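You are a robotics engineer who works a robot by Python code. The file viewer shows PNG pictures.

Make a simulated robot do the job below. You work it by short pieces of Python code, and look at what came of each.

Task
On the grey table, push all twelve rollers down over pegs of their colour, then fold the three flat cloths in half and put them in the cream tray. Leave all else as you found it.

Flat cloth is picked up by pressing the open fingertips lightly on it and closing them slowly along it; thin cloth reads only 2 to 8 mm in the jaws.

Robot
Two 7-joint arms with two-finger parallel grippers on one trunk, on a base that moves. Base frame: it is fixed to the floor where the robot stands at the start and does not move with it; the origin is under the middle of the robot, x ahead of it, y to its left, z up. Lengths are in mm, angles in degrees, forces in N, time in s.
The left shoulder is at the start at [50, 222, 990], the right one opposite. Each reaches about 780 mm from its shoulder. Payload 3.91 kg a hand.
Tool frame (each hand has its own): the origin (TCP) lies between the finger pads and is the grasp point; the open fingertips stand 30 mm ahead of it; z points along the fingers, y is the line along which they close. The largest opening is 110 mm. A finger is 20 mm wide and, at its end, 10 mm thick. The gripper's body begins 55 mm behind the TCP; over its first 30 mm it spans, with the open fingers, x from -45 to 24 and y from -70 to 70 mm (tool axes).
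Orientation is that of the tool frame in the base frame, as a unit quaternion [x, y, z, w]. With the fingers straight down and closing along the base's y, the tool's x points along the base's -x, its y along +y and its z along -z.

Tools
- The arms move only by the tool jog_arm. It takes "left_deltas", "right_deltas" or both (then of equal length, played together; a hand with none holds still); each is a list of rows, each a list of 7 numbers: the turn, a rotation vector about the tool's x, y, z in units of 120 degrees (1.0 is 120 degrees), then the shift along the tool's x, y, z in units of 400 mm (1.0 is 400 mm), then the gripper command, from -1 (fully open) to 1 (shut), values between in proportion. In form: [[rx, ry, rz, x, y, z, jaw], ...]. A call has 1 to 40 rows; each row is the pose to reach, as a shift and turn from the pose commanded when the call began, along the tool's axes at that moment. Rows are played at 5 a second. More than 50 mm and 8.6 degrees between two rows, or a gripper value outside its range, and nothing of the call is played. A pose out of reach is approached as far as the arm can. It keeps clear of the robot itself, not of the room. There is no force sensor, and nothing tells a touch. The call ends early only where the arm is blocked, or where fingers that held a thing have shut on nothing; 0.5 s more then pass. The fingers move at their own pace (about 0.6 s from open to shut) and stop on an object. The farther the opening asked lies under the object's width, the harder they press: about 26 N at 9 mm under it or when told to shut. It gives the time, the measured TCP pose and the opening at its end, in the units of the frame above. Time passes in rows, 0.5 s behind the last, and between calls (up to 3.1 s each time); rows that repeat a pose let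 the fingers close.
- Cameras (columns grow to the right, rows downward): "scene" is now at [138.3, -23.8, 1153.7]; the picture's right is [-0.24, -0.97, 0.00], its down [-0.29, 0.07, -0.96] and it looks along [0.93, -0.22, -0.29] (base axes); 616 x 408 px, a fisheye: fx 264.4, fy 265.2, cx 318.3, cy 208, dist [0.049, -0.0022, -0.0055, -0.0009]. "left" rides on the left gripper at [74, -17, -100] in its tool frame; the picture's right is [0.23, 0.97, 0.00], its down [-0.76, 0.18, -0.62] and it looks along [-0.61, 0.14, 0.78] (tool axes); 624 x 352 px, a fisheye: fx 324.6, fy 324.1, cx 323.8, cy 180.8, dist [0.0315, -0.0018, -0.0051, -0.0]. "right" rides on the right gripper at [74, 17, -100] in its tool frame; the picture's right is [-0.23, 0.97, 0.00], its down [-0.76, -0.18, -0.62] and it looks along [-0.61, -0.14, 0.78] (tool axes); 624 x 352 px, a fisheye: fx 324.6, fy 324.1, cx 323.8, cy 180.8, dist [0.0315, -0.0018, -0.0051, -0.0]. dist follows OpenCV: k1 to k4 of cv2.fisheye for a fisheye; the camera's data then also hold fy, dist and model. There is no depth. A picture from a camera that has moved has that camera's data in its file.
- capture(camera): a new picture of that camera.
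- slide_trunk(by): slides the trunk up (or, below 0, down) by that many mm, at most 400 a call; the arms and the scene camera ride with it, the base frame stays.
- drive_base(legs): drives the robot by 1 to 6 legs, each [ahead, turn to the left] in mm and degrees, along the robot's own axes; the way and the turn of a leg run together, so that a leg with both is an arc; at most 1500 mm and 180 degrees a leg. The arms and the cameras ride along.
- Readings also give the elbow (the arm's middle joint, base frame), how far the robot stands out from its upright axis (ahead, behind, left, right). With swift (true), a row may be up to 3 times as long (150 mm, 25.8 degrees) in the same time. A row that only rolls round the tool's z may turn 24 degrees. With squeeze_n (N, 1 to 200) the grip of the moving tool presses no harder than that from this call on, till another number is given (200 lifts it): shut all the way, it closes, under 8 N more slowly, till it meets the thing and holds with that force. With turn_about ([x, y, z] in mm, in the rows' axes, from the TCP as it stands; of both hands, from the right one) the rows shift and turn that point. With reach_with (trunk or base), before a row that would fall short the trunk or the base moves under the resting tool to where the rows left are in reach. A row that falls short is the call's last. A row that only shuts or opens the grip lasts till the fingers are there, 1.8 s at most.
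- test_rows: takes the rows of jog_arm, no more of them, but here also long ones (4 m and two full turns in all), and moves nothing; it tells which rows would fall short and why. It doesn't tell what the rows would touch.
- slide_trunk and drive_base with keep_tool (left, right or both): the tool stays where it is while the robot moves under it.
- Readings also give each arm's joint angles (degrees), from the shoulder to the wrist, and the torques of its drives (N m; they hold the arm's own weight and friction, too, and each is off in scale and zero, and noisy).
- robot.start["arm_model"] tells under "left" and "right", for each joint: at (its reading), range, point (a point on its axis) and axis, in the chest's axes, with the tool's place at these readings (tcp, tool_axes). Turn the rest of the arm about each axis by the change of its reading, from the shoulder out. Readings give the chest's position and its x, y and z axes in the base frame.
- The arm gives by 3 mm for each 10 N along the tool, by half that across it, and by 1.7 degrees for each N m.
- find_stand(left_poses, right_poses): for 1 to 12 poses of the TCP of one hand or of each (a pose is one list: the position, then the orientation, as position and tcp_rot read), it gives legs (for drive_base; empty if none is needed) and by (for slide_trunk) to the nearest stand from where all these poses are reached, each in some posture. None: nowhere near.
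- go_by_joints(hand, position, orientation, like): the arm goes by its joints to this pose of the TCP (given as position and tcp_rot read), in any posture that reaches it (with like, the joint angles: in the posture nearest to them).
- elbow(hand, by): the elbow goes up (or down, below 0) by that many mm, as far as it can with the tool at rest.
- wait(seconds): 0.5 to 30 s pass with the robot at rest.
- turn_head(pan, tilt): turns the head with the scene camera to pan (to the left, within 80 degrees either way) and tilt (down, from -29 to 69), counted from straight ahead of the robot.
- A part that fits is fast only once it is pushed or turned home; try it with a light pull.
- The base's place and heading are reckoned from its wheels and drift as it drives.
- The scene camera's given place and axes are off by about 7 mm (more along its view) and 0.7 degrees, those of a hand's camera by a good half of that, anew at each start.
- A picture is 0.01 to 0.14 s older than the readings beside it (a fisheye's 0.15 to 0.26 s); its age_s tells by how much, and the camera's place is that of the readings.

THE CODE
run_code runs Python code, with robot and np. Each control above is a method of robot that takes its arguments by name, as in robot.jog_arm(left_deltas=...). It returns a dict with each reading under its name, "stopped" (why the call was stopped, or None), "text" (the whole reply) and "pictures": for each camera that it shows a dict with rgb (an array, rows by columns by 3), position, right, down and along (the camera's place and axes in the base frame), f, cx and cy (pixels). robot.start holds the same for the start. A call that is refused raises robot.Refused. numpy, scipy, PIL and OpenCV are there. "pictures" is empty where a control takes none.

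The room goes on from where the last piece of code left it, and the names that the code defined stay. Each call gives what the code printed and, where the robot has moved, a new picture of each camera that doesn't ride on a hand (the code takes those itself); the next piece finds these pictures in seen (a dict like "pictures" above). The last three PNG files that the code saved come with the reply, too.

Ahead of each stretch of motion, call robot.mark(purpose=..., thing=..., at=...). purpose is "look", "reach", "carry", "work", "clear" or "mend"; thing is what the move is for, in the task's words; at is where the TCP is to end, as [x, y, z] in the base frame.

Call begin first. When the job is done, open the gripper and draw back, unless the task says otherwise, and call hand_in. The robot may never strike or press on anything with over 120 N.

Request:
begin()

```text
The code runs in /workdir/runs/start0.
clock: 0.0
left_position: [434.4, 233.2, 979.8]
left_tcp_rot: [0.001, 1.0, 0.0, 0.001]
left_finger_gap: 110.0
left_joint angles: [129.3, 46.5, -109.7, 95.3, 116.9, -97.4, 45.8]
left_joint torques: [12.35, -5.95, 5.48, -3.09, -0.1, 0.1, 0.01]
left_elbow: [224.0, 425.0, 1123.0]
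right_position: [385.1, -119.2, 1006.0]
right_tcp_rot: [0.0, 1.0, 0.0, -0.001]
right_finger_gap: 110.0
right_joint angles: [129.3, 33.8, -100.0, 100.1, -55.9, 96.7, -114.5]
right_joint torques: [8.29, 0.31, 3.65, -4.57, 0.21, 0.0, -0.1]
right_elbow: [252.0, -371.0, 1151.0]
trunk travel left (down, up): [-232.0, 250.0]
robot x, y, heading: [-3.2, 0.9, 0.1]
stands out: [480.0, 290.0, 500.0, 440.0]
chest position: [0.0, -0.0, 990.2]
chest axes: [[1.0, 0.0, 0.0], [0.0, 1.0, 0.0], [0.0, 0.0, 1.0]]
head pan, tilt: [-13.6, 17.1]
at 0 s; pictures: scene
```

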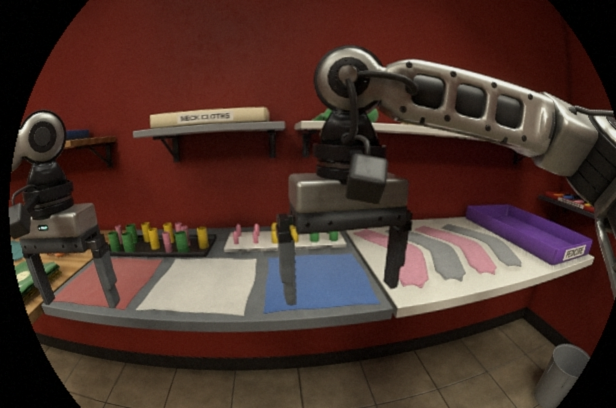

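```python
import numpy as np, cv2
from PIL import Image
print(robot.start.keys())
print(robot.start['arm_model'])
def save(p, name, s=2):
    im=Image.fromarray(p['rgb']); im=im.resize((im.width*s,im.height*s),Image.LANCZOS); im.save(name)
P={}
for c in ['scene','left','right']:
    r=robot.capture(camera=c)
    p=r['pictures'][c]; P[c]=p
    print(c,{k:v for k,v in p.items() if k!='rgb'})
    save(p,c+'.png')
print(r['text'])
```

```text
dict_keys(['stopped', 'text', 'clock', 'left_position', 'left_tcp_rot', 'left_finger_gap', 'left_joint angles', 'left_joint torques', 'left_elbow', 'right_position', 'right_tcp_rot', 'right_finger_gap', 'right_joint angles', 'right_joint torques', 'right_elbow', 'trunk travel left (down, up)', 'robot x, y, heading', 'stands out', 'chest position', 'chest axes', 'head pan, tilt', 'pictures', 'arm_model'])
{'left': {'at': [129.26, 46.47, -109.7, 95.26, 116.94, -97.44, 45.84], 'range': [[-66.0, 170.0], [-23.0, 147.0], [-147.0, 147.0], [2.0, 144.0], [-164.0, 164.0], [-115.0, 115.0], [-172.0, 172.0]], 'point': [[50.0, 157.8, 0.0], [50.0, 222.2, 0.0], [97.6, 287.0, 38.9], [223.5, 425.0, 133.1], [299.1, 372.6, 154.1], [434.2, 233.2, 179.6], [434.3, 233.2, 124.6]], 'axis': [[0.0, -1.0, 0.0], [-0.6328, 0.0, 0.7743], [-0.5333, -0.725, -0.4359], [0.4065, 0.2322, -0.8836], [-0.6899, 0.7121, -0.1302], [-0.7182, -0.6958, -0.0005], [-0.0009, 0.0002, 1.0]], 'slides': [False, False, False, False, False, False, False], 'tcp': [434.4, 233.1, -10.4], 'tool_axes': [[-1.0, 0.0012, -0.0009], [0.0012, 1.0, -0.0002], [0.0009, -0.0002, -1.0]]}, 'right': {'at': [129.34, 33.79, -100.02, 100.13, -55.88, 96.7, -114.52], 'range': [[-66.0, 170.0], [-23.0, 147.0], [-147.0, 147.0], [2.0, 144.0], [-164.0, 164.0], [-115.0, 115.0], [-172.0, 172.0]], 'point': [[50.0, -157.8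, 0.0], [50.0, -222.2, 0.0], [107.4, -271.9, 47.0], [251.9, -371.4, 161.0], [304.5, -296.2, 182.9], [385.3, -119.3, 205.8], [385.2, -119.3, 150.8]], 'axis': [[0.0, -1.0, 0.0], [0.634, 0.0, -0.7734], [0.6427, -0.5562, 0.5268], [-0.5495, 0.1446, 0.8229], [0.4125, 0.9035, 0.1167], [-0.9097, 0.4152, 0.0013], [-0.0012, 0.0005, -1.0]], 'slides': [False, False, False, False, False, False, False], 'tcp': [385.0, -119.2, 15.8], 'tool_axes': [[-1.0, 0.0002, 0.0012], [0.0002, 1.0, 0.0005], [-0.0012, 0.0005, -1.0]]}}
scene {'position': array([ 138.3,  -23.8, 1153.7]), 'right': array([-0.2351, -0.972 ,  0.    ]), 'down': array([-0.286 ,  0.0692, -0.9557]), 'along': array([ 0.9289, -0.2246, -0.2943]), 'f': 264.4, 'cx': 318.3, 'cy': 208.0, 'fy': 265.2, 'dist': array([ 0.049 , -0.0022, -0.0055, -0.0009]), 'model': 'fisheye', 'age_s': 0.176}
left {'position': array([ 360.6,  216.3, 1080.2]), 'right': array([-2.256e-01,  9.742e-01, -6.000e-04]), 'down': array([0.7612, 0.1767, 0.624 ]), 'along': array([ 0.608 ,  0.1404, -0.7814]), 'f': 324.6, 'cx': 323.8, 'cy': 180.8, 'fy': 324.1, 'dist': array([ 0.0315, -0.0018, -0.0051, -0.    ]), 'model': 'fisheye', 'age_s': 0.201}
right {'position': array([ 311.2, -101.9, 1106.4]), 'right': array([2.280e-01, 9.737e-01, 1.000e-04]), 'down': array([ 0.762 , -0.1784,  0.6225]), 'along': array([ 0.6062, -0.1418, -0.7826]), 'f': 324.6, 'cx': 323.8, 'cy': 180.8, 'fy': 324.1, 'dist': array([ 0.0315, -0.0018, -0.0051, -0.    ]), 'model': 'fisheye', 'age_s': 0.201}
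taken
at 0 s; pictures: scene.png, left.png, right.png
```

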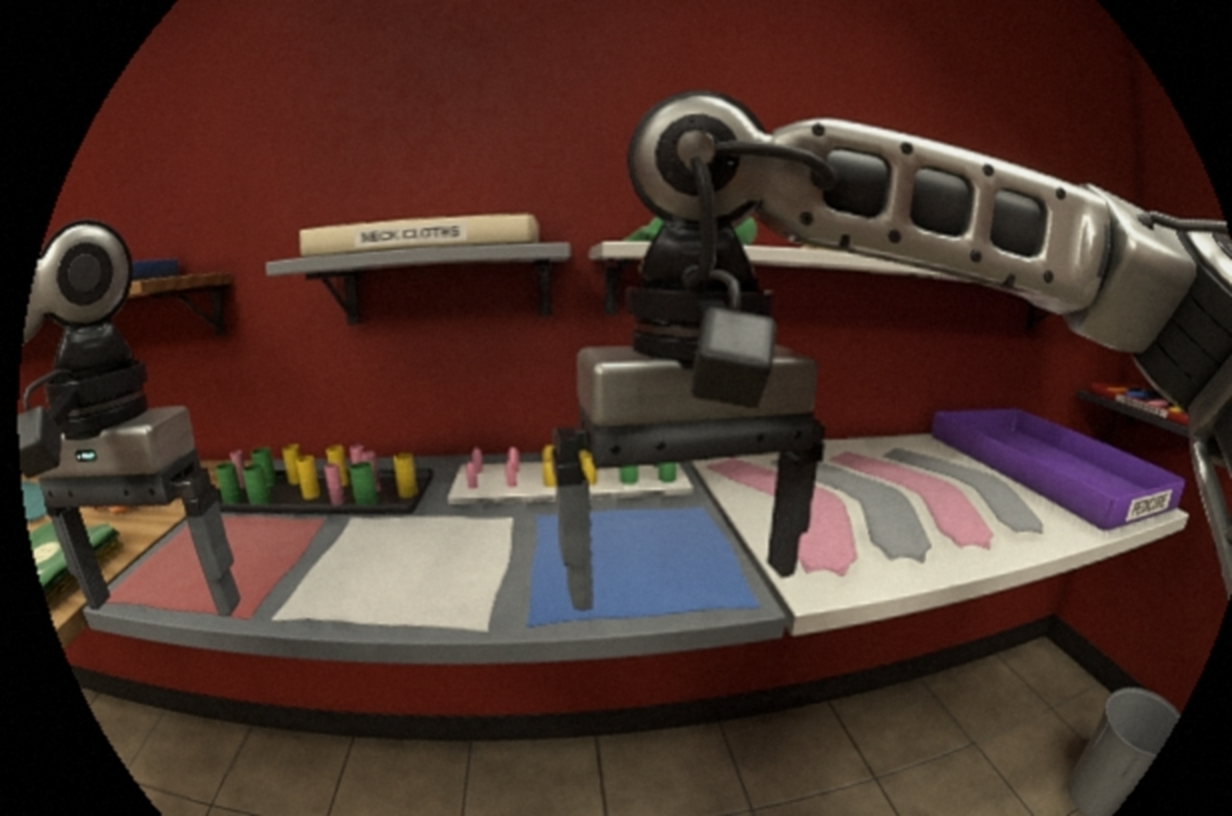

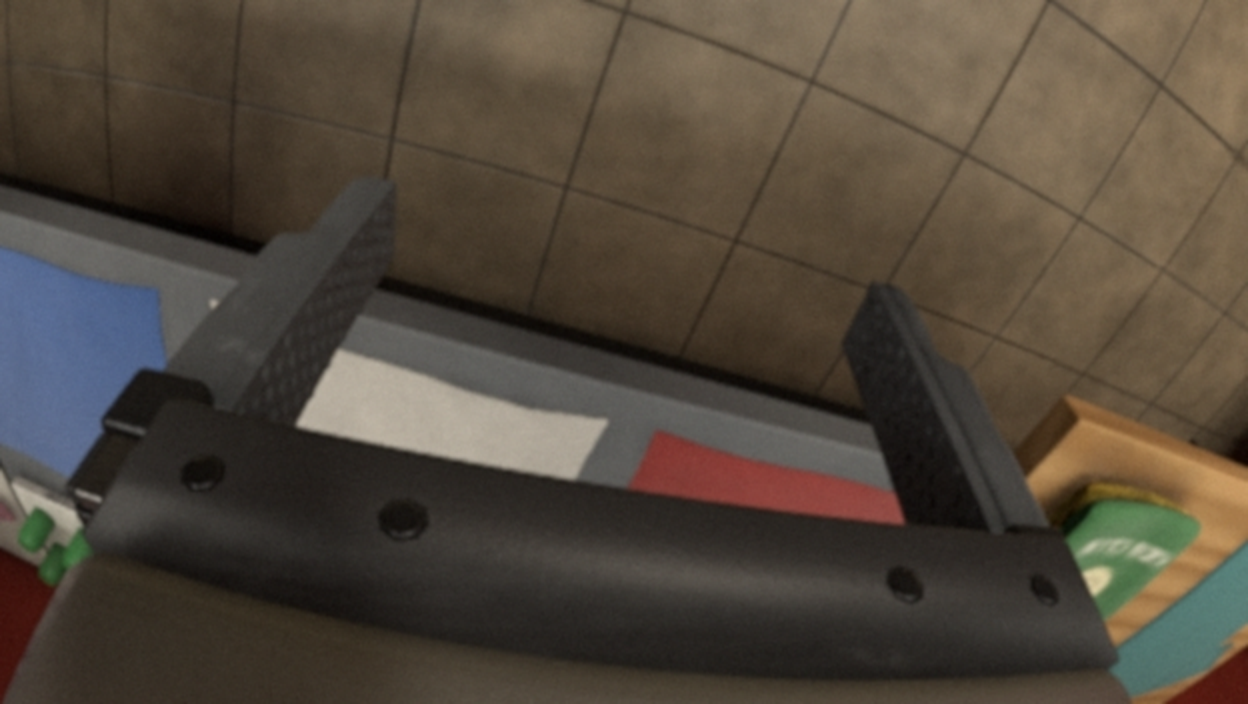

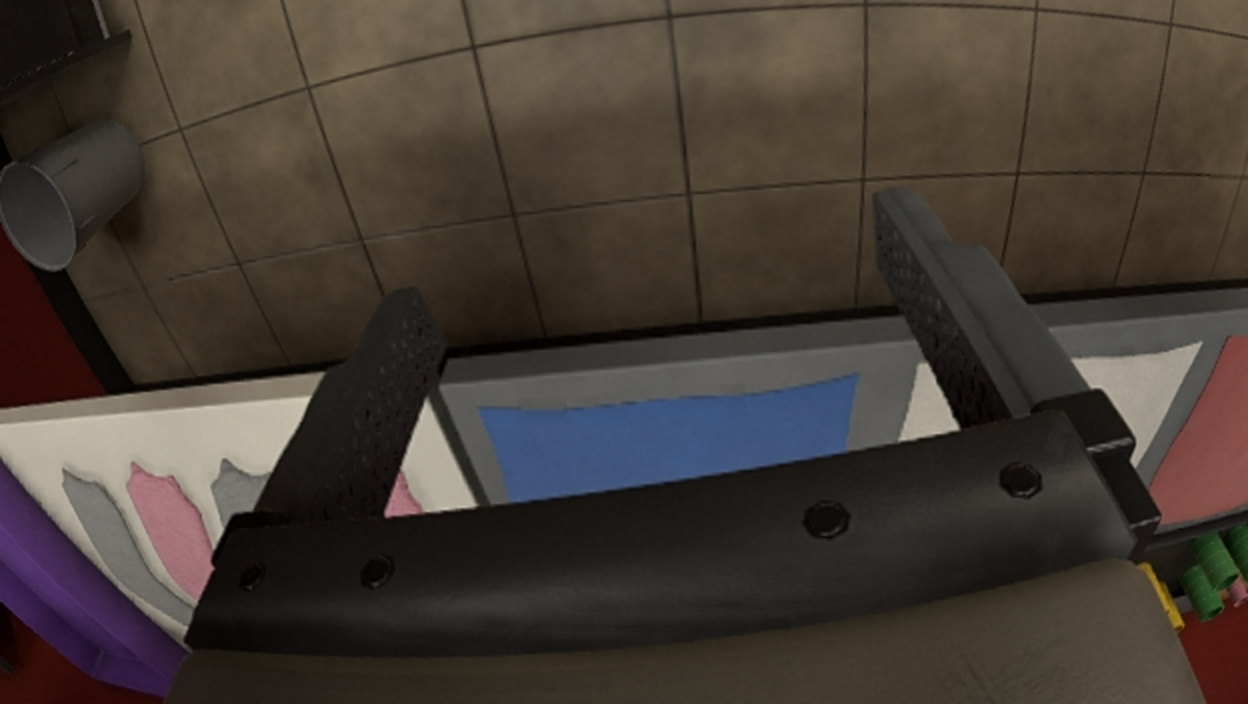

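```python
from scipy.spatial.transform import Rotation as R, Slerp
def ray(p,u,v):
    x=(u-p['cx'])/p['f']; y=(v-p['cy'])/p['fy']
    td=np.hypot(x,y); k=p['dist']; t=td
    for _ in range(20):
        f=t*(1+k[0]*t**2+k[1]*t**4+k[2]*t**6+k[3]*t**8)-td
        df=1+3*k[0]*t**2+5*k[1]*t**4+7*k[2]*t**6+9*k[3]*t**8
        t-=f/df
    s=np.sin(t)/td if td>1e-9 else 1
    d=x*s*p['right']+y*s*p['down']+np.cos(t)*p['along']
    return np.array(p['position'],float), d/np.linalg.norm(d)
def proj(p,X):
    X=np.atleast_2d(np.array(X,float))-p['position']
    x=X@p['right'];y=X@p['down'];z=X@p['along']
    r=np.hypot(x,y);t=np.arctan2(r,z);k=p['dist']
    td=t*(1+k[0]*t**2+k[1]*t**4+k[2]*t**6+k[3]*t**8)
    s=td/np.maximum(r,1e-9)
    return np.squeeze(np.stack([p['cx']+p['f']*x*s,p['cy']+p['fy']*y*s],-1))
def onz(p,u,v,z):
    o,d=ray(p,u,v); return o+d*(z-o[2])/d[2]
def tri(obs):
    A=np.zeros((3,3));b=np.zeros(3);rs=[]
    for p,u,v in obs:
        o,d=ray(p,u,v);M=np.eye(3)-np.outer(d,d);A+=M;b+=M@o;rs.append((o,M))
    X=np.linalg.solve(A,b)
    return X,[round(float(np.linalg.norm(M@(X-o))),1) for o,M in rs]
def h(p,u,v,s=2): return (p,(u+.5)/s-.5,(v+.5)/s-.5)
S,L,Rr=P['scene'],P['left'],P['right']
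np.set_printoptions(precision=1,suppress=True)
print(tri([h(S,527,625),h(Rr,858,374)]))
print(tri([h(S,759,605),h(Rr,480,406)]))
print(tri([h(S,272,620),h(Rr,1202,342),h(L,607,419)]))
print(tri([h(S,489,631),h(Rr,918,363)]))
print(tri([h(S,248,618),h(Rr,1229,336),h(L,656,432)]))
print(tri([h(S,527,625),h(Rr,858,374),h(L,159,289)]))
def crop(p,name,box,s=6):
    im=Image.fromarray(p['rgb']).crop(box); im=im.resize((im.width*s,im.height*s),Image.BICUBIC); im.save(name)
crop(S,'c1.png',(90,205,360,270),5)
crop(S,'c2.png',(120,90,300,170),6)
```

```text
(array([637.6, -15.4, 749.1]), [3.6, 3.6])
(array([ 573.5, -276.8,  782.6]), [5.1, 5.1])
(array([615.9, 259.1, 804.8]), [17.0, 8.9, 8.8])
(array([639.6,  31.3, 745.5]), [1.8, 1.8])
(array([617.1, 289.5, 806. ]), [17.6, 8.6, 9.8])
(array([581. , -24.5, 805.3]), [11.8, 7.5, 5.4])
at 0 s; pictures: c1.png, c2.png
```

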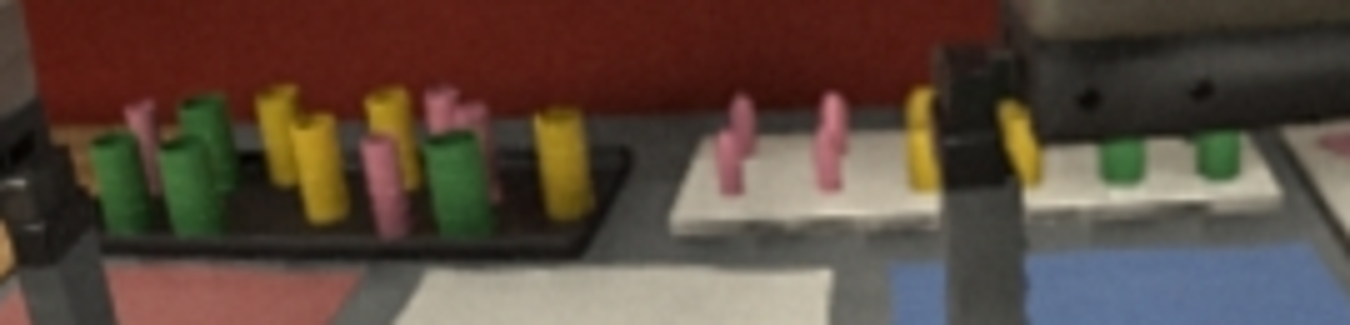

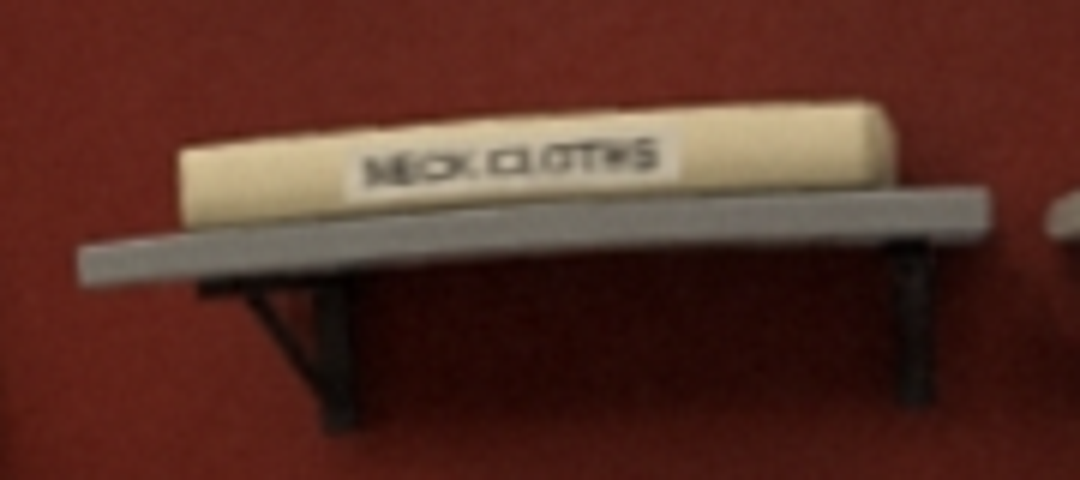

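```python
def H(p,u,v,z,s=2): return onz(p,(u+.5)/s-.5,(v+.5)/s-.5,z)
print('floor/wall',[H(S,u,v,0) for u,v in [(200,719),(470,739),(598,734),(830,697),(1045,637)]])
for z in (750,790):
    print(z)
    print(' table front',[H(S,u,v,z) for u,v in [(90,610),(300,639),(500,643),(783,619)]])
    print(' table back',[H(S,u,v,z) for u,v in [(440,457),(560,453)]])
    print(' pegboard',[H(S,u,v,z) for u,v in [(448,503),(692,493),(463,466)]])
    print(' rollertray',[H(S,u,v,z) for u,v in [(415,513),(433,471),(222,512)]])
    print(' blue',[H(S,u,v,z) for u,v in [(527,625),(759,605),(703,508),(537,516)]])
    print(' white',[H(S,u,v,z) for u,v in [(272,620),(489,631),(513,518),(349,518)]])
    print(' red',[H(S,u,v,z) for u,v in [(104,600),(248,618),(326,518)]])
def onx(p,u,v,x):
    o,d=ray(p,u,v); return o+d*(x-o[0])/d[0]
for x in (850,900,950,1000,1050):
    print(x,[onx(S,u/2,v/2,x) for u,v in [(266,262),(570,243),(570,260),(301,230),(530,214),(530,242),(353,324),(546,315)]])
```

```text
floor/wall [array([1177.8, 1034.9,    0. ]), array([1108.2,  190.9,    0. ]), array([1073.5, -144.8,    0. ]), array([1014.3, -802. ,    0. ]), array([  907.1, -1676.4,     0. ])]
750
 table front [array([684.1, 650.5, 750. ]), array([639. , 265.8, 750. ]), array([612.9,  19.5, 750. ]), array([ 576.8, -308.8,  750. ])]
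 table back [array([1225.4,  149.3,  750. ]), array([1194.8, -110. ,  750. ])]
 pegboard [array([992.8, 109.4, 750. ]), array([ 941.8, -318.5,  750. ]), array([1163.1,   94.4,  750. ])]
 rollertray [array([962.5, 164.2, 750. ]), array([1147.7,  155.1,  750. ]), array([1008.7,  561. ,  750. ])]
 blue [array([640.5, -12.8, 750. ]), array([ 611.4, -292.9,  750. ]), array([ 881.5, -317.1,  750. ]), array([916.1, -43.7, 750. ])]
 white [array([677.5, 318.4, 750. ]), array([636.2,  32. , 750. ]), array([916.5,  -4.3, 750. ]), array([959.2, 281.9, 750. ])]
 red [array([712. , 639.9, 750. ]), array([681.8, 356.2, 750. ]), array([964.1, 326.2, 750. ])]
790
 table front [array([630.1, 583.7, 790. ]), array([589.4, 237.1, 790. ]), array([565.9,  15.2, 790. ]), array([ 533.3, -280.5,  790. ])]
 table back [array([1117.7,  132.2,  790. ]), array([1090.1, -101.5,  790. ])]
 pegboard [array([908.1,  96.2, 790. ]), array([ 862.2, -289.3,  790. ]), array([1061.6,   82.7,  790. ])]
 rollertray [array([880.9, 145.6, 790. ]), array([1047.7,  137.3,  790. ]), array([922.5, 503.1, 790. ])]
 blue [array([590.7, -13.9, 790. ]), array([ 564.6, -266.3,  790. ]), array([ 807.8, -288.1,  790. ]), array([839. , -41.7, 790. ])]
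 white [array([624.1, 284.5, 790. ]), array([586.9,  26.5, 790. ]), array([839.4,  -6.3, 790. ]), array([877.9, 251.6, 790. ])]
 red [array([655.1, 574.1, 790. ]), array([627.9, 318.6, 790. ]), array([882.3, 291.6, 790. ])]
850 [array([ 850. ,  307.4, 1176.7]), array([ 850. , -105.4, 1173. ]), array([ 850. , -105.1, 1150.5]), array([ 850. ,  252.9, 1212.9]), array([ 850. ,  -53.4, 1212.4]), array([ 850. ,  -52.7, 1175.6]), array([ 850. ,  189.4, 1082.8]), array([ 850. ,  -71.2, 1078.2])]
900 [array([ 900. ,  330.7, 1178.3]), array([ 900. , -111.2, 1174.4]), array([ 900. , -110.8, 1150.2]), array([ 900. ,  272.4, 1217.1]), array([ 900. ,  -55.5, 1216.5]), array([ 900. ,  -54.7, 1177.1]), array([ 900. ,  204.4, 1077.8]), array([ 900. ,  -74.5, 1072.9])]
950 [array([ 950. ,  354. , 1179.9]), array([ 950. , -116.9, 1175.8]), array([ 950. , -116.5, 1150. ]), array([ 950. ,  291.8, 1221.2]), array([ 950. ,  -57.5, 1220.6]), array([ 950. ,  -56.7, 1178.7]), array([ 950. ,  219.3, 1072.9]), array([ 950. ,  -77.9, 1067.5])]
1000 [array([1000. ,  377.2, 1181.6]), array([1000. , -122.6, 1177.1]), array([1000. , -122.2, 1149.8]), array([1000. ,  311.3, 1225.4]), array([1000. ,  -59.6, 1224.7]), array([1000. ,  -58.8, 1180.2]), array([1000. ,  234.3, 1067.9]), array([1000. ,  -81.2, 1062.2])]
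1050 [array([1050. ,  400.5, 1183.2]), array([1050. , -128.4, 1178.5]), array([1050. , -127.9, 1149.6]), array([1050. ,  330.7, 1229.6]), array([1050. ,  -61.7, 1228.8]), array([1050. ,  -60.8, 1181.8]), array([1050. ,  249.3, 1062.9]), array([1050. ,  -84.5, 1056.9])]
at 0 s; pictures: none, as the robot has not moved
```

```python
robot.mark(purpose='look',thing='grey table',at=[434,233,980])
r=robot.turn_head(pan=0,tilt=58)
print(r['text'])
p=robot.capture(camera='scene')['pictures']['scene']; P['s2']=p
print({k:v for k,v in p.items() if k!='rgb'})
save(p,'scene.png')
```

```text
clock: 1.5
left_position: [434.4, 233.2, 979.8]
left_tcp_rot: [0.001, 1.0, 0.0, 0.001]
left_finger_gap: 110.0
left_joint angles: [129.3, 46.5, -109.7, 95.3, 116.9, -97.4, 45.8]
left_joint torques: [12.45, -5.84, 4.96, -3.16, -0.07, -0.02, 0.02]
left_elbow: [224.0, 425.0, 1123.0]
right_position: [385.1, -119.2, 1006.0]
right_tcp_rot: [0.0, 1.0, 0.0, -0.001]
right_finger_gap: 110.0
right_joint angles: [129.3, 33.8, -100.0, 100.1, -55.9, 96.7, -114.5]
right_joint torques: [8.17, -0.27, 3.92, -4.73, 0.1, 0.05, -0.15]
right_elbow: [252.0, -371.0, 1151.0]
trunk travel left (down, up): [-232.0, 250.0]
robot x, y, heading: [-3.2, 0.9, 0.1]
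stands out: [480.0, 290.0, 500.0, 440.0]
chest position: [0.0, -0.0, 990.2]
chest axes: [[1.0, 0.0, 0.0], [0.0, 1.0, 0.0], [0.0, 0.0, 1.0]]
head pan, tilt: [0.1, 58.1]
{'position': array([ 113.1,    0.1, 1088.6]), 'right': array([ 0., -1.,  0.]), 'down': array([-0.8, -0. , -0.5]), 'along': array([ 0.5,  0. , -0.8]), 'f': 264.4, 'cx': 318.3, 'cy': 208.0, 'fy': 265.2, 'dist': array([ 0., -0., -0., -0.]), 'model': 'fisheye', 'age_s': 0.188}
at 1 s; pictures: scene, scene.png
```

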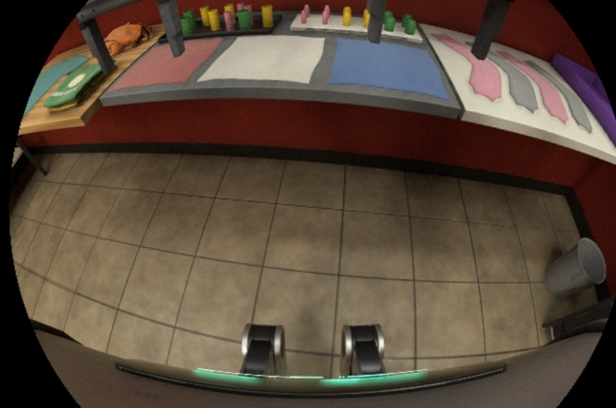

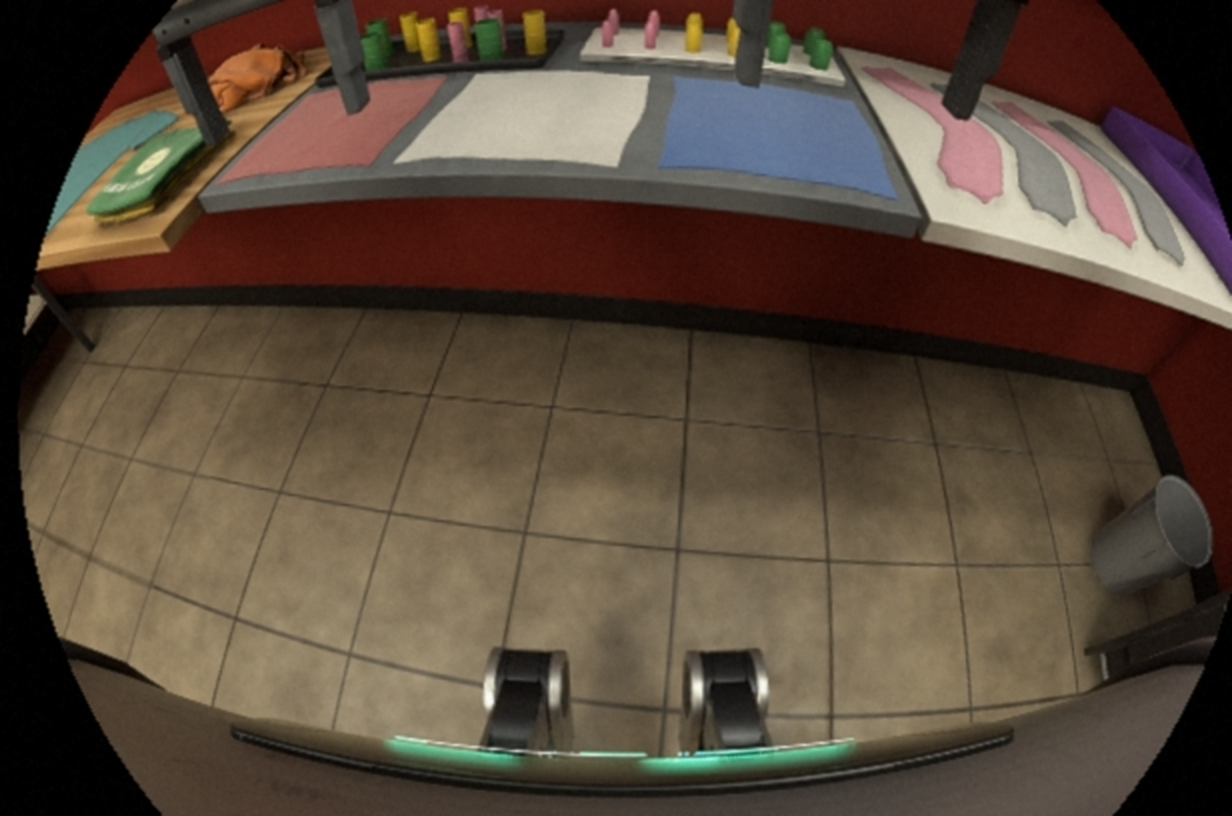

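```python
np.set_printoptions(precision=3,suppress=True)
S2=P['s2']
print(S2['down'],S2['along'])
np.set_printoptions(precision=1,suppress=True)
tiles={(0,0):(678,549),(0,1):(525,533),(0,2):(390,512),(0,3):(280,492),(0,-1):(828,561),(0,-2):(958,566),(0,-3):(1058,565),
(1,0):(687,421),(1,1):(552,407),(1,2):(431,395),(1,3):(328,385),(1,-1):(820,433),(1,-2):(936,443),(-1,0):(665,712),(-1,2):(350,656),(-1,3):(238,618),(-1,-1):(832,717),(-1,-2):(971,714)}
for k,(u,v) in tiles.items(): print(k,H(S2,u,v,0))
print('wheels',H(S2,527,650,120),H(S2,725,650,120))
print(tri([h(S,527,625),h(S2,659,166)]),tri([h(S,489,631),h(S2,619,166)]),tri([h(S,759,605),h(S2,897,198)]),tri([h(S,272,620),h(S2,395,162)]))
for z in (790,):
    print('table front',[H(S2,u,v,z) for u,v in [(201,197),(560,176),(921,219)]])
    print('pegs',[H(S2,u,v,z+10) for u,v in [(608,46),(613,32),(651,47),(654,34),(693,51),(779,61),(819,69)]])
crop(S2,'c1.png',(170,0,430,50),5)
```

```text
[-0.849 -0.001 -0.529] [ 0.529  0.001 -0.849]
(0, 0) [459.7 -86.6   0. ]
(0, 1) [492.5 245.7   0. ]
(0, 2) [529.3 577.2   0. ]
(0, 3) [563.9 913.1   0. ]
(0, -1) [ 421.9 -416.2    0. ]
(0, -2) [ 385.4 -744.2    0. ]
(0, -3) [  354.2 -1059.6     0. ]
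(1, 0) [ 779.3 -119.5    0. ]
(1, 1) [819.2 211.7   0. ]
(1, 2) [856.9 538.6   0. ]
(1, 3) [894.6 870.4   0. ]
(1, -1) [ 744.9 -449.4    0. ]
(1, -2) [ 712.6 -772.     0. ]
(-1, 0) [121.9 -53.7   0. ]
(-1, 2) [189.9 613.5   0. ]
(-1, 3) [230.  945.1   0. ]
(-1, -1) [  90.5 -387.5    0. ]
(-1, -2) [  47.9 -711.9    0. ]
wheels [225.8 197.3 120. ] [ 228.3 -156.4  120. ]
(array([537.2, -16.9, 832. ]), [2.0, 2.0]) (array([526. ,  18.1, 838.6]), [1.7, 1.7]) (array([ 527.2, -246.8,  820.9]), [1.6, 1.6]) (array([546.9, 232.6, 846.8]), [3.0, 3.0])
table front [array([651.2, 597.8, 790. ]), array([587.6,  79.6, 790. ]), array([ 539.7, -292.7,  790. ])]
pegs [array([958.1,  46. , 800. ]), array([1031.6,   41. ,  800. ]), array([952.2, -19.6, 800. ]), array([1019.8,  -25.7,  800. ]), array([938.1, -82.5, 800. ]), array([ 919. , -211.1,  800. ]), array([ 903. , -270.1,  800. ])]
at 1 s; pictures: c1.png
```

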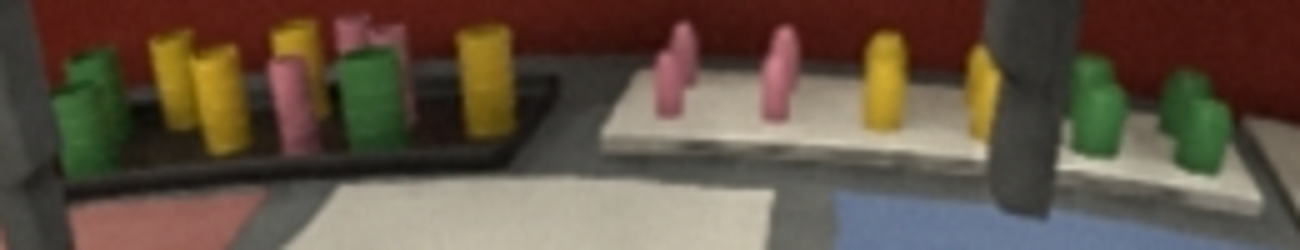

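```python
from scipy.optimize import least_squares
def corr(p,e):
    # e: 3 rot (deg, camera axes), 3 shift (mm, camera axes)
    M=np.stack([p['right'],p['down'],p['along']],1)
    U,_,Vt=np.linalg.svd(M); M=U@Vt
    M2=M@R.from_rotvec(np.radians(e[:3])).as_matrix()
    q=dict(p); q['right'],q['down'],q['along']=M2[:,0],M2[:,1],M2[:,2]; q['position']=p['position']+M@e[3:6]
    return q
a0=np.radians(-6.1)
def gridpt(g,i,j):
    a=g[2]; return np.array([g[0]+g[3]*(i*np.cos(a)-j*np.sin(a)),g[1]+g[3]*(i*np.sin(a)+j*np.cos(a)),0])
g0=np.array([458,-86,a0,333.])
fl=[]
for (u,v) in tiles.values(): fl.append(('scene',S2,u,v))
for (u,v) in [(473,46),(309,88),(181,129),(669,15),(866,5),(1037,9),(1172,23),(514,215),(362,240),(241,265),(688,193),(863,180),(1017,173),(1146,173)]: fl.append(('right',Rr,u,v))
for (u,v) in [(628,13),(813,80),(963,154),(1082,217),(1160,268),(1051,3),(1163,78),(567,186),(737,240),(391,139),(235,102),(108,77)]: fl.append(('left',L,u,v))
FL=[]
for c,p,u,v in fl:
    X=H(p,u,v,0); d=X[:2]-g0[:2]
    ij=np.array([d[0]*np.cos(a0)+d[1]*np.sin(a0),-d[0]*np.sin(a0)+d[1]*np.cos(a0)])/333
    FL.append((c,p,np.array([(u+.5)/2-.5,(v+.5)/2-.5]),np.round(ij)))
    if c!='scene': print(c,np.round(ij,2).tolist())
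pts={'bNL':[('scene',S,527,625),('scene',S2,659,166),('right',Rr,858,374),('left',L,159,289)],
'bNR':[('scene',S,759,605),('scene',S2,897,198),('right',Rr,480,406)],
'wNL':[('scene',S,272,620),('scene',S2,395,162),('right',Rr,1202,342),('left',L,607,419)],
'wNR':[('scene',S,489,631),('scene',S2,619,166),('right',Rr,918,363)],
'rNR':[('scene',S,248,618),('scene',S2,371,164),('right',Rr,1229,336),('left',L,656,432)],
'wFR':[('scene',S,513,518),('scene',S2,649,76)],
'bFL':[('scene',S,537,516),('scene',S2,674,77)]}
names=list(pts); ci={'scene':0,'left':1,'right':2}
def res(x):
    E=x[:18].reshape(3,6); g=x[18:22]; zt=x[22]; XY=x[23:].reshape(-1,2); r=[]
    for c,p,uv,ij in FL: r+=list((proj(corr(p,E[ci[c]]),gridpt(g,*ij))-uv)/0.6)
    for n,xy in zip(names,XY):
        for c,p,u,v in pts[n]: r+=list((proj(corr(p,E[ci[c]]),[xy[0],xy[1],zt])-np.array([(u+.5)/2-.5,(v+.5)/2-.5]))/0.7)
    r+=list(E[0]/[.5,.5,.5,4,4,7]); r+=list(E[1]/[.3,.3,.3,2.5,2.5,4]); r+=list(E[2]/[.3,.3,.3,2.5,2.5,4])
    return np.array(r)
x0=np.concatenate([np.zeros(18),g0,[790]]+[H(pts[n][0][1],*pts[n][0][2:],790)[:2] for n in names])
s=least_squares(res,x0,loss='soft_l1',x_scale='jac')
np.set_printoptions(precision=2,suppress=True)
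print(s.x[:18].reshape(3,6),s.x[18:23],np.degrees(s.x[20]),dict(zip(names,s.x[23:].reshape(-1,2))))
print(s.fun)
print(np.sqrt(np.diag(np.linalg.inv(s.jac.T@s.jac)))[:23])
```

```text
right [0.05, -1.05]
right [0.06, -2.02]
right [0.05, -3.0]
right [0.05, -0.05]
right [0.06, 0.94]
right [0.05, 1.93]
right [0.05, 2.93]
right [1.04, -1.04]
right [1.04, -2.02]
right [1.04, -2.99]
right [1.03, -0.05]
right [1.04, 0.94]
right [1.04, 1.92]
right [1.04, 2.94]
left [0.08, 0.93]
left [0.07, 1.91]
left [0.09, 2.88]
left [0.08, 3.9]
left [0.09, 4.82]
left [-0.9, 2.92]
left [-0.95, 3.87]
left [1.06, 0.91]
left [1.06, 1.9]
left [1.06, -0.09]
left [1.06, -1.08]
left [1.05, -2.06]
[[ 0.94  0.9  -0.23  4.26  2.01 11.21]
 [ 0.    0.19 -0.07  1.   -0.41 -1.05]
 [-0.3  -0.26 -0.11  0.5   0.15 -3.46]] [ 476.33 -110.59   -0.11  330.62  803.2 ] -6.11563234645354 {'bNL': array([587.67, -31.45]), 'bNR': array([ 560.53, -274.96]), 'wNL': array([622.84, 254.08]), 'wNR': array([587.34,   8.27]), 'rNR': array([625.41, 285.02]), 'wFR': array([835.22, -26.79]), 'bFL': array([834.8 , -60.77])}
[ 0.68  1.43  1.1   0.5   0.13  0.84  0.    0.35  0.14  0.4  -0.72 -0.12
  1.36  0.62  0.56 -0.79  1.31  0.19 -0.32  0.43 -1.01  0.55 -0.64 -0.27
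  0.    0.76  0.49 -1.77  0.24 -1.8  -1.79 -0.15 -1.02 -0.57 -0.33 -4.04
  1.16  0.22 -0.51 -0.74 -0.9   0.21 -0.06  0.78 -0.28 -1.15  0.04 -0.52
 -0.21  0.29  0.94  0.27  0.19 -0.   -1.94 -0.58  0.65  0.93  0.27 -0.05
  1.23  0.46 -1.07  0.03 -1.63 -1.81  0.05  0.64  2.74 -0.92 -0.75 -0.08
  3.77  1.43 -0.8  -3.27 -1.21  5.68  0.4   0.67  0.21  0.28  1.46 -0.18
  0.2  -0.09 -0.99 -0.16  0.35  0.62 -0.04  0.04  0.05 -0.18  0.01  0.45
  0.11  1.3  -0.12  0.6   0.04  0.79  0.43 -0.59 -0.42 -0.37  0.26 -0.86
 -0.25  0.21 -0.24 -0.86 -0.32 -0.19 -0.45 -0.47  0.94 -0.17 -0.53 -0.42
 -0.11  0.57  0.37 -0.83 -0.05  0.2   0.07 -0.24 -0.34  0.3   0.36 -0.36
  1.88  1.79 -0.46  1.07  0.5   1.6   0.01  0.62 -0.23  0.4  -0.16 -0.26
 -0.99 -0.87 -0.36  0.2   0.06 -0.86]
[0.19 0.14 0.1  2.22 2.34 1.46 0.19 0.15 0.11 2.19 1.9  2.32 0.19 0.14
 0.11 2.09 1.76 2.28 3.84 3.   0.   0.69 2.91]
at 1 s; pictures: none, as the robot has not moved
```

```python
E={'scene':s.x[0:6].copy(),'left':s.x[6:12].copy(),'right':s.x[12:18].copy()}
TH=np.radians(-6.1); Rt=R.from_euler('z',TH).as_matrix()
def T(X): return Rt.T@np.array(X,float)
def B(X): return Rt@np.array(X,float)
Sc=corr(S,E['scene']); S2c=corr(S2,E['scene'])
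np.set_printoptions(precision=0,suppress=True)
zt=802
print('front',[T(H(S2c,u,v,zt)) for u,v in [(201,197),(560,176),(921,219)]])
print('back',[T(H(Sc,u,v,zt)) for u,v in [(440,457),(560,453)]])
print('floorwall',[T(H(Sc,u,v,0)) for u,v in [(470,739),(598,734)]])
print('pegs',[T(H(S2c,u,v,zt+12)) for u,v in [(608,46),(613,32),(651,47),(654,34),(693,51),(779,61),(819,69)]])
def C(u,v,box=(90,205),s=5): return ((u+.5)/s-.5+box[0],(v+.5)/s-.5+box[1])
print('pegs S',[T(onz(Sc,*C(u,v),zt+12)) for u,v in [(731,191),(743,153),(828,188),(927,187),(1122,178),(1220,174)]])
rb=[(128,230),(197,232),(152,190),(212,190),(285,183),(323,218),(390,234),(400,188),(466,232),(480,198),(566,214)]
print('rollers',[T(onz(Sc,*C(u,v),zt+4)) for u,v in rb])
def ona(p,u,v,a):
    o,d=ray(p,u,v); o=T(o); d=T(d); return o+d*(a-o[0])/d[0]
for a in (860,900,940,1085):
    print(a,[ona(Sc,u/2,v/2,a) for u,v in [(266,262),(570,243),(570,260),(301,230),(530,214),(530,242),(353,324),(546,315)]])
X=T(onz(Sc,*C(566,214),zt+4)); print('roller top',ona(Sc,*C(560,113),X[0]))
X=T(onz(Sc,*C(731,191),zt+12)); print('peg top',ona(Sc,*C(729,130),X[0]))
```

```text
front [array([561., 604., 802.]), array([561., 125., 802.]), array([ 559., -234.,  802.])]
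back [array([1101.,  224.,  802.]), array([1102.,   -8.,  802.])]
floorwall [array([1118.,  278.,    0.]), array([1117.,  -61.,    0.])]
pegs [array([924., 131., 814.]), array([998., 134., 814.]), array([927.,  68., 814.]), array([996.,  69., 814.]), array([922.,   6., 814.]), array([ 921., -120.,  814.]), array([ 913., -179.,  814.])]
pegs S [array([929., 134., 814.]), array([994., 135., 814.]), array([929.,  72., 814.]), array([925.,   8., 814.]), array([ 926., -116.,  814.]), array([ 924., -180.,  814.])]
rollers [array([893., 558., 806.]), array([892., 500., 806.]), array([962., 580., 806.]), array([962., 527., 806.]), array([975., 472., 806.]), array([914., 413., 806.]), array([889., 354., 806.]), array([964., 376., 806.]), array([892., 302., 806.]), array([945., 310., 806.]), array([917., 242., 806.])]
860 [array([ 860.,  401., 1179.]), array([ 860.,  -30., 1179.]), array([ 860.,  -29., 1156.]), array([ 860.,  342., 1217.]), array([ 860.,   23., 1218.]), array([ 860.,   23., 1181.]), array([ 860.,  271., 1083.]), array([ 860.,    3., 1084.])]
900 [array([ 900.,  424., 1181.]), array([ 900.,  -30., 1180.]), array([ 900.,  -30., 1157.]), array([ 900.,  362., 1221.]), array([ 900.,   25., 1221.]), array([ 900.,   25., 1183.]), array([ 900.,  287., 1080.]), array([ 900.,    4., 1080.])]
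940 [array([ 940.,  447., 1182.]), array([ 940.,  -31., 1182.]), array([ 940.,  -31., 1157.]), array([ 940.,  382., 1225.]), array([ 940.,   27., 1225.]), array([ 940.,   27., 1184.]), array([ 940.,  303., 1076.]), array([ 940.,    5., 1077.])]
1085 [array([1085.,  532., 1189.]), array([1085.,  -34., 1188.]), array([1085.,  -34., 1159.]), array([1085.,  455., 1239.]), array([1085.,   34., 1239.]), array([1085.,   35., 1191.]), array([1085.,  362., 1063.]), array([1085.,    9., 1063.])]
roller top [917. 236. 874.]
peg top [929. 131. 855.]
at 1 s; pictures: none, as the robot has not moved
```

```python
AM=robot.start['arm_model']
def fk(hand,q,chest=(np.zeros(3),np.eye(3)),allp=False):
    m=AM[hand]; Rm=np.eye(3); t=np.zeros(3); ps=[]
    for i in range(7):
        ax=np.array(m['axis'][i]); pt=np.array(m['point'][i])
        ps.append(Rm@pt+t)
        Ri=R.from_rotvec(ax/np.linalg.norm(ax)*np.radians(q[i]-m['at'][i])).as_matrix()
        t=t+Rm@(pt-Ri@pt); Rm=Rm@Ri
    p=Rm@np.array(m['tcp'])+t; O=Rm@np.array(m['tool_axes']).T
    p=chest[1]@p+chest[0]; O=chest[1]@O
    if allp: return p,O,[chest[1]@x+chest[0] for x in ps]
    return p,O
def ik(hand,p,O,q0,chest,w=0.02):
    rg=np.array(AM[hand]['range']); q0=np.clip(q0,rg[:,0]+3,rg[:,1]-3)
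    def f(q):
        a,b=fk(hand,q,chest); return np.concatenate([a-p,R.from_matrix(b@O.T).as_rotvec()*300,w*(q-q0)])
    s=least_squares(f,q0,bounds=(rg[:,0]+2,rg[:,1]-2)); return s.x,np.linalg.norm(s.fun[:6])
def ori(yaw,tilt,flip=True):
    # yaw: heading (base deg) toward which the fingers lean; flip: camera on the far side
    O=np.array([[1,0,0],[0,-1,0],[0,0,-1.]]) if flip else np.array([[-1,0,0],[0,1,0],[0,0,-1.]])
    return R.from_euler('z',yaw,degrees=True).as_matrix()@R.from_euler('y',-tilt,degrees=True).as_matrix()@O
print(ori(0,30))
ch=(np.array([375,-66,1010.]),R.from_euler('z',-21,degrees=True).as_matrix())
q=np.array([100,30,-100,70,110,-70,-120.])
for a,b,z,yw in [(800,350,980,0),(962,580,860,0),(962,580,860,20),(892,500,860,0),(917,242,860,0),(926,133,920,0),(995,7,920,0),(995,-180,920,0),(995,-180,920,-20),(995,-180,860,-20),(926,-180,860,0)]:
    O=ori(-6.1+yw,30); p=B([a,b,z])-O[:,2]*12
    q1,e=ik('left',p,O,q,ch); _,_,ps=fk('left',q1,ch,True)
    print(a,b,z,yw,q1,round(e,1),'elbow',T(ps[3]),'wrist',T(ps[5]))
```

```text
[[ 1.  0.  0.]
 [ 0. -1.  0.]
 [ 0.  0. -1.]]
800 350 980 0 [ 113.  107.  -75.  124.   89.  -99. -150.] 0.0 elbow [498. 473. 988.] wrist [ 699.  350. 1155.]
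962 580 860 0 [  25.  100.  -35.   77.   90.  -50. -170.] 80.7 elbow [ 559.  462. 1053.] wrist [ 844.  500. 1021.]
962 580 860 20 [ 146.   87. -145.   61.   86.  -62. -170.] 8.9 elbow [ 589.  456. 1022.] wrist [ 865.  537. 1034.]
892 500 860 0 [  65.  107.  -69.   95.   90.  -57. -170.] 29.2 elbow [ 500.  472. 1046.] wrist [ 789.  471. 1032.]
917 242 860 0 [ 104.   83. -100.  118.   70.  -73. -128.] 0.0 elbow [ 612.  446. 1020.] wrist [ 816.  242. 1035.]
926 133 920 0 [ 114.   63. -103.  114.   77.  -82. -113.] 0.0 elbow [ 688.  386. 1070.] wrist [ 825.  133. 1095.]
995 7 920 0 [ 114.   34. -109.   88.   82.  -74. -110.] 0.0 elbow [ 754.  259. 1109.] wrist [ 894.    7. 1095.]
995 -180 920 0 [ 109.   -3. -111.   49.   92.  -74. -112.] 0.0 elbow [ 748.   69. 1102.] wrist [ 894. -180. 1095.]
995 -180 920 -20 [ 109.    5. -107.   58.   92.  -67. -130.] 0.0 elbow [ 761.  108. 1101.] wrist [ 900. -146. 1095.]
995 -180 860 -20 [ 104.    5. -110.   61.   87.  -61. -125.] 0.0 elbow [ 769.  109. 1074.] wrist [ 900. -146. 1035.]
926 -180 860 0 [ 108.    2. -112.   74.   83.  -73.  -91.] 0.0 elbow [ 759.   94. 1096.] wrist [ 825. -180. 1035.]
at 1 s; pictures: none, as the robot has not moved
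```

```python
def rot(r,hand): return R.from_quat(r[hand+'_tcp_rot']).as_matrix()
last=r
def state(hand): return np.array(last[hand+'_position'],float),rot(last,hand)
def jaw(gap): return float(np.clip(1-2*gap/110,-1,1))
def rows_from(poses,p0,O0):
    out=[]
    for p,O,g in poses:
        out.append(list(R.from_matrix(O0.T@O).as_rotvec()/np.radians(120))+list(O0.T@(p-p0)/400)+[jaw(g)])
    return [[float(v) for v in w] for w in out]
def slerp(O0,O1,t): return O0@R.from_rotvec(R.from_matrix(O0.T@O1).as_rotvec()*t).as_matrix()
def ang(O0,O1): return np.degrees(R.from_matrix(O0.T@O1).magnitude())
def sample(fn,step=35,dang=7.5,ease=True,nmin=2):
    # fn(t)->(p,O,gap); rows evenly by cost, eased at the ends
    ts=np.linspace(0,1,201); ps=[fn(t) for t in ts]
    c=np.array([0]+[max(np.linalg.norm(ps[i+1][0]-ps[i][0])/step,ang(ps[i][1],ps[i+1][1])/dang,1e-6) for i in range(200)]).cumsum()
    n=max(nmin,int(np.ceil(c[-1]+(1 if ease else 0)-1e-6)))
    w=np.ones(n)
    if ease and n>2: w[0]=w[-1]=0.5
    u=w.cumsum()/w.sum()*c[-1]
    return [fn(float(np.interp(x,c,ts))) for x in u]
def bez(ps,t):
    ps=[np.array(p,float) for p in ps]
    while len(ps)>1: ps=[a*(1-t)+b*t for a,b in zip(ps[:-1],ps[1:])]
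    return ps[0]
ch=(np.array([374.5,-68.4,990.]),R.from_euler('z',-21,degrees=True).as_matrix())
for a,b,z,yw in [(830,90,950,0),(962,580,860,32),(893,558,860,30),(892,500,860,25),(975,472,860,20),(914,413,860,15),(892,302,860,5),(917,242,860,0),(926,133,920,0),(995,7,920,-5),(995,-180,920,-15),(995,-180,860,-15),(926,-180,860,-15)]:
    O=ori(-6.1+yw,35); p=B([a,b,z])-O[:,2]*15
    q1,e=ik('left',p,O,np.array([110,50,-105,90,90,-70,-130.]),ch); _,_,ps=fk('left',q1,ch,True)
    print(a,b,z,yw,q1,round(e,1),'elbow',T(ps[3]),'wrist',T(ps[5]))
O=ori(-6.1,35); p=B([830,90,950])-O[:,2]*15
print(ch[1].T@(p-ch[0])+[0,0,990], last['left_tcp_rot'])
```

```text
830 90 950 0 [ 127.   59. -100.  132.   84.  -92.  -94.] 0.0 elbow [ 681.  375. 1089.] wrist [ 712.   90. 1118.]
962 580 860 32 [ 111.   90. -104.   66.   72.  -65. -154.] 0.0 elbow [582. 456. 993.] wrist [ 862.  518. 1028.]
893 558 860 30 [ 108.  105.  -96.   88.   68.  -71. -151.] 0.0 elbow [510. 470. 971.] wrist [ 791.  499. 1028.]
892 500 860 25 [ 108.  106.  -96.   99.   68.  -73. -146.] 0.0 elbow [504. 471. 969.] wrist [ 785.  450. 1028.]
975 472 860 20 [ 111.   90. -104.   85.   72.  -67. -148.] 0.0 elbow [579. 457. 992.] wrist [ 864.  432. 1028.]
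914 413 860 15 [ 110.  101.  -99.  107.   68.  -72. -142.] 0.0 elbow [530. 468. 975.] wrist [ 800.  382. 1028.]
892 302 860 5 [ 111.   97. -101.  123.   68.  -75. -132.] 0.0 elbow [549. 465. 981.] wrist [ 775.  292. 1028.]
917 242 860 0 [ 112.   86. -105.  121.   68.  -73. -127.] 0.0 elbow [ 600.  449. 1001.] wrist [ 799.  242. 1028.]
926 133 920 0 [ 119.   64. -104.  117.   74.  -81. -112.] 0.0 elbow [ 679.  389. 1058.] wrist [ 808.  133. 1088.]
995 7 920 -5 [ 114.   37. -106.   92.   77.  -73. -113.] 0.0 elbow [ 748.  275. 1088.] wrist [ 878.   17. 1088.]
995 -180 920 -15 [ 110.    6. -104.   63.   83.  -69. -120.] 0.0 elbow [ 761.  113. 1086.] wrist [ 881. -150. 1088.]
995 -180 860 -15 [ 104.    7. -107.   66.   77.  -65. -115.] 0.0 elbow [ 769.  115. 1058.] wrist [ 881. -150. 1028.]
926 -180 860 -15 [ 107.   10. -105.   84.   73.  -70. -101.] 0.0 elbow [ 769.  132. 1072.] wrist [ 812. -150. 1028.]
[396. 228. 962.] [0.001, 1.0, 0.0, 0.001]
at 1 s; pictures: none, as the robot has not moved
```

```python
CMD={h_:state(h_) for h_ in ('left','right')}
GAP={'left':110,'right':110}
LOG=[]
def play(hand,poses,test=False,**kw):
    global last
    p0,O0=CMD[hand]; rows=rows_from(poses,p0,O0)
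    if test: return robot.test_rows(**{hand+'_deltas':rows})['text']
    r=robot.jog_arm(**{hand+'_deltas':rows},**kw); last=r
    CMD[hand]=(np.array(poses[-1][0],float),poses[-1][1]); GAP[hand]=poses[-1][2]
    p,O=state(hand)
    if r['stopped']: print('STOPPED',r['stopped']); CMD[hand]=(p,O)
    LOG.append((hand,CMD[hand],p,O,r[hand+'_finger_gap'],r[hand+'_joint torques'],r[hand+'_joint angles']))
    print(hand,'n',len(rows),'T',np.round(T(p),1).tolist(),'err',np.round(T(p-poses[-1][0]),1).tolist(),round(ang(O,poses[-1][1]),2),'gap',r[hand+'_finger_gap'],'elbow',np.round(T(r[hand+'_elbow'])).tolist())
    return r
p0,O0=CMD['left']; p1=np.array([396,228,962.])
fn=lambda t:(p0+(p1-p0)*t, R.from_euler('z',15,degrees=True).as_matrix()@R.from_euler('y',-35*t,degrees=True).as_matrix()@ori(165*(1-t),0), 110-60*t)
ps=sample(fn,dang=8.2)
print(play('left',ps,test=True))
robot.mark(purpose='reach',thing='rollers',at=p1.tolist())
r=play('left',ps); print(r['left_joint angles'], r['pictures'].keys())
```

```text
every row is in reach
left n 22 T [369.6, 269.0, 962.4] err [0.1, 0.2, 0.4] 0.26 gap 51.8 elbow [133.0, 485.0, 1093.0]
[128.9, 59.2, -102.1, 132.2, 84.2, -90.5, -94.6] dict_keys([])
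at 6 s; pictures: scene
```

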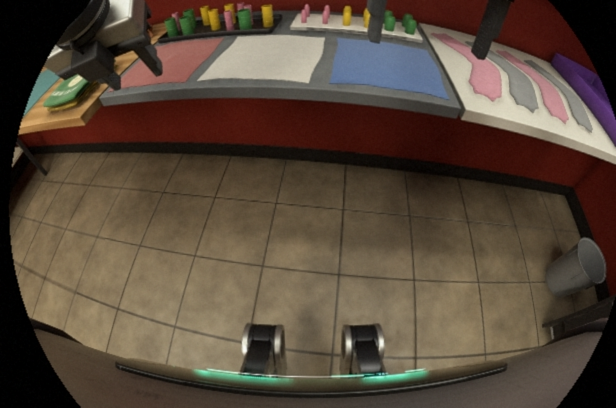

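```python
robot.mark(purpose='reach',thing='rollers',at=B([822,90,962]).tolist())
r=robot.drive_base(legs=[[386,-21]]); print(r['stopped'])
r=robot.turn_head(pan=30,tilt=28); last=r
print(r['text'])
CMD={h_:state(h_) for h_ in ('left','right')}
def cap(c,name=None,s=2,n=1):
    ps=[robot.capture(camera=c)['pictures'][c] for _ in range(n)]
    p=dict(ps[-1]); p['rgb']=np.clip(np.mean([q['rgb'].astype(float) for q in ps],0)+.5,0,255).astype(np.uint8); p['cam']=c
    if c!='scene': p['tcp']=state(c)
    if name: P[name]=p; save(p,name+'.png',s)
    return p
cap('scene','s3',n=4); cap('left','l1',n=4);
```

```text
None
clock: 10.1
left_position: [824.0, -5.8, 962.1]
left_tcp_rot: [0.952, -0.055, 0.299, 0.019]
left_finger_gap: 51.8
left_joint angles: [128.8, 59.2, -102.1, 132.3, 84.0, -90.5, -94.4]
left_joint torques: [8.88, -6.46, 4.54, -3.7, -0.78, 0.07, 0.05]
left_elbow: [715.0, 295.0, 1093.0]
right_position: [686.1, -324.7, 1006.5]
right_tcp_rot: [0.187, 0.982, 0.0, -0.001]
right_finger_gap: 110.0
right_joint angles: [129.3, 33.8, -100.0, 100.0, -55.9, 96.8, -114.5]
right_joint torques: [8.22, 0.13, 3.66, -5.1, 0.1, 0.02, -0.07]
right_elbow: [470.0, -510.0, 1151.0]
trunk travel left (down, up): [-232.0, 250.0]
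robot x, y, heading: [372.7, -72.0, -22.1]
stands out: [430.0, 290.0, 530.0, 440.0]
chest position: [371.8, -72.3, 990.2]
chest axes: [[0.9299, -0.3678, 0.0], [0.3678, 0.9299, 0.0], [0.0, 0.0, 1.0]]
head pan, tilt: [29.9, 28.1]
at 10 s; pictures: scene, s3.png, l1.png
```

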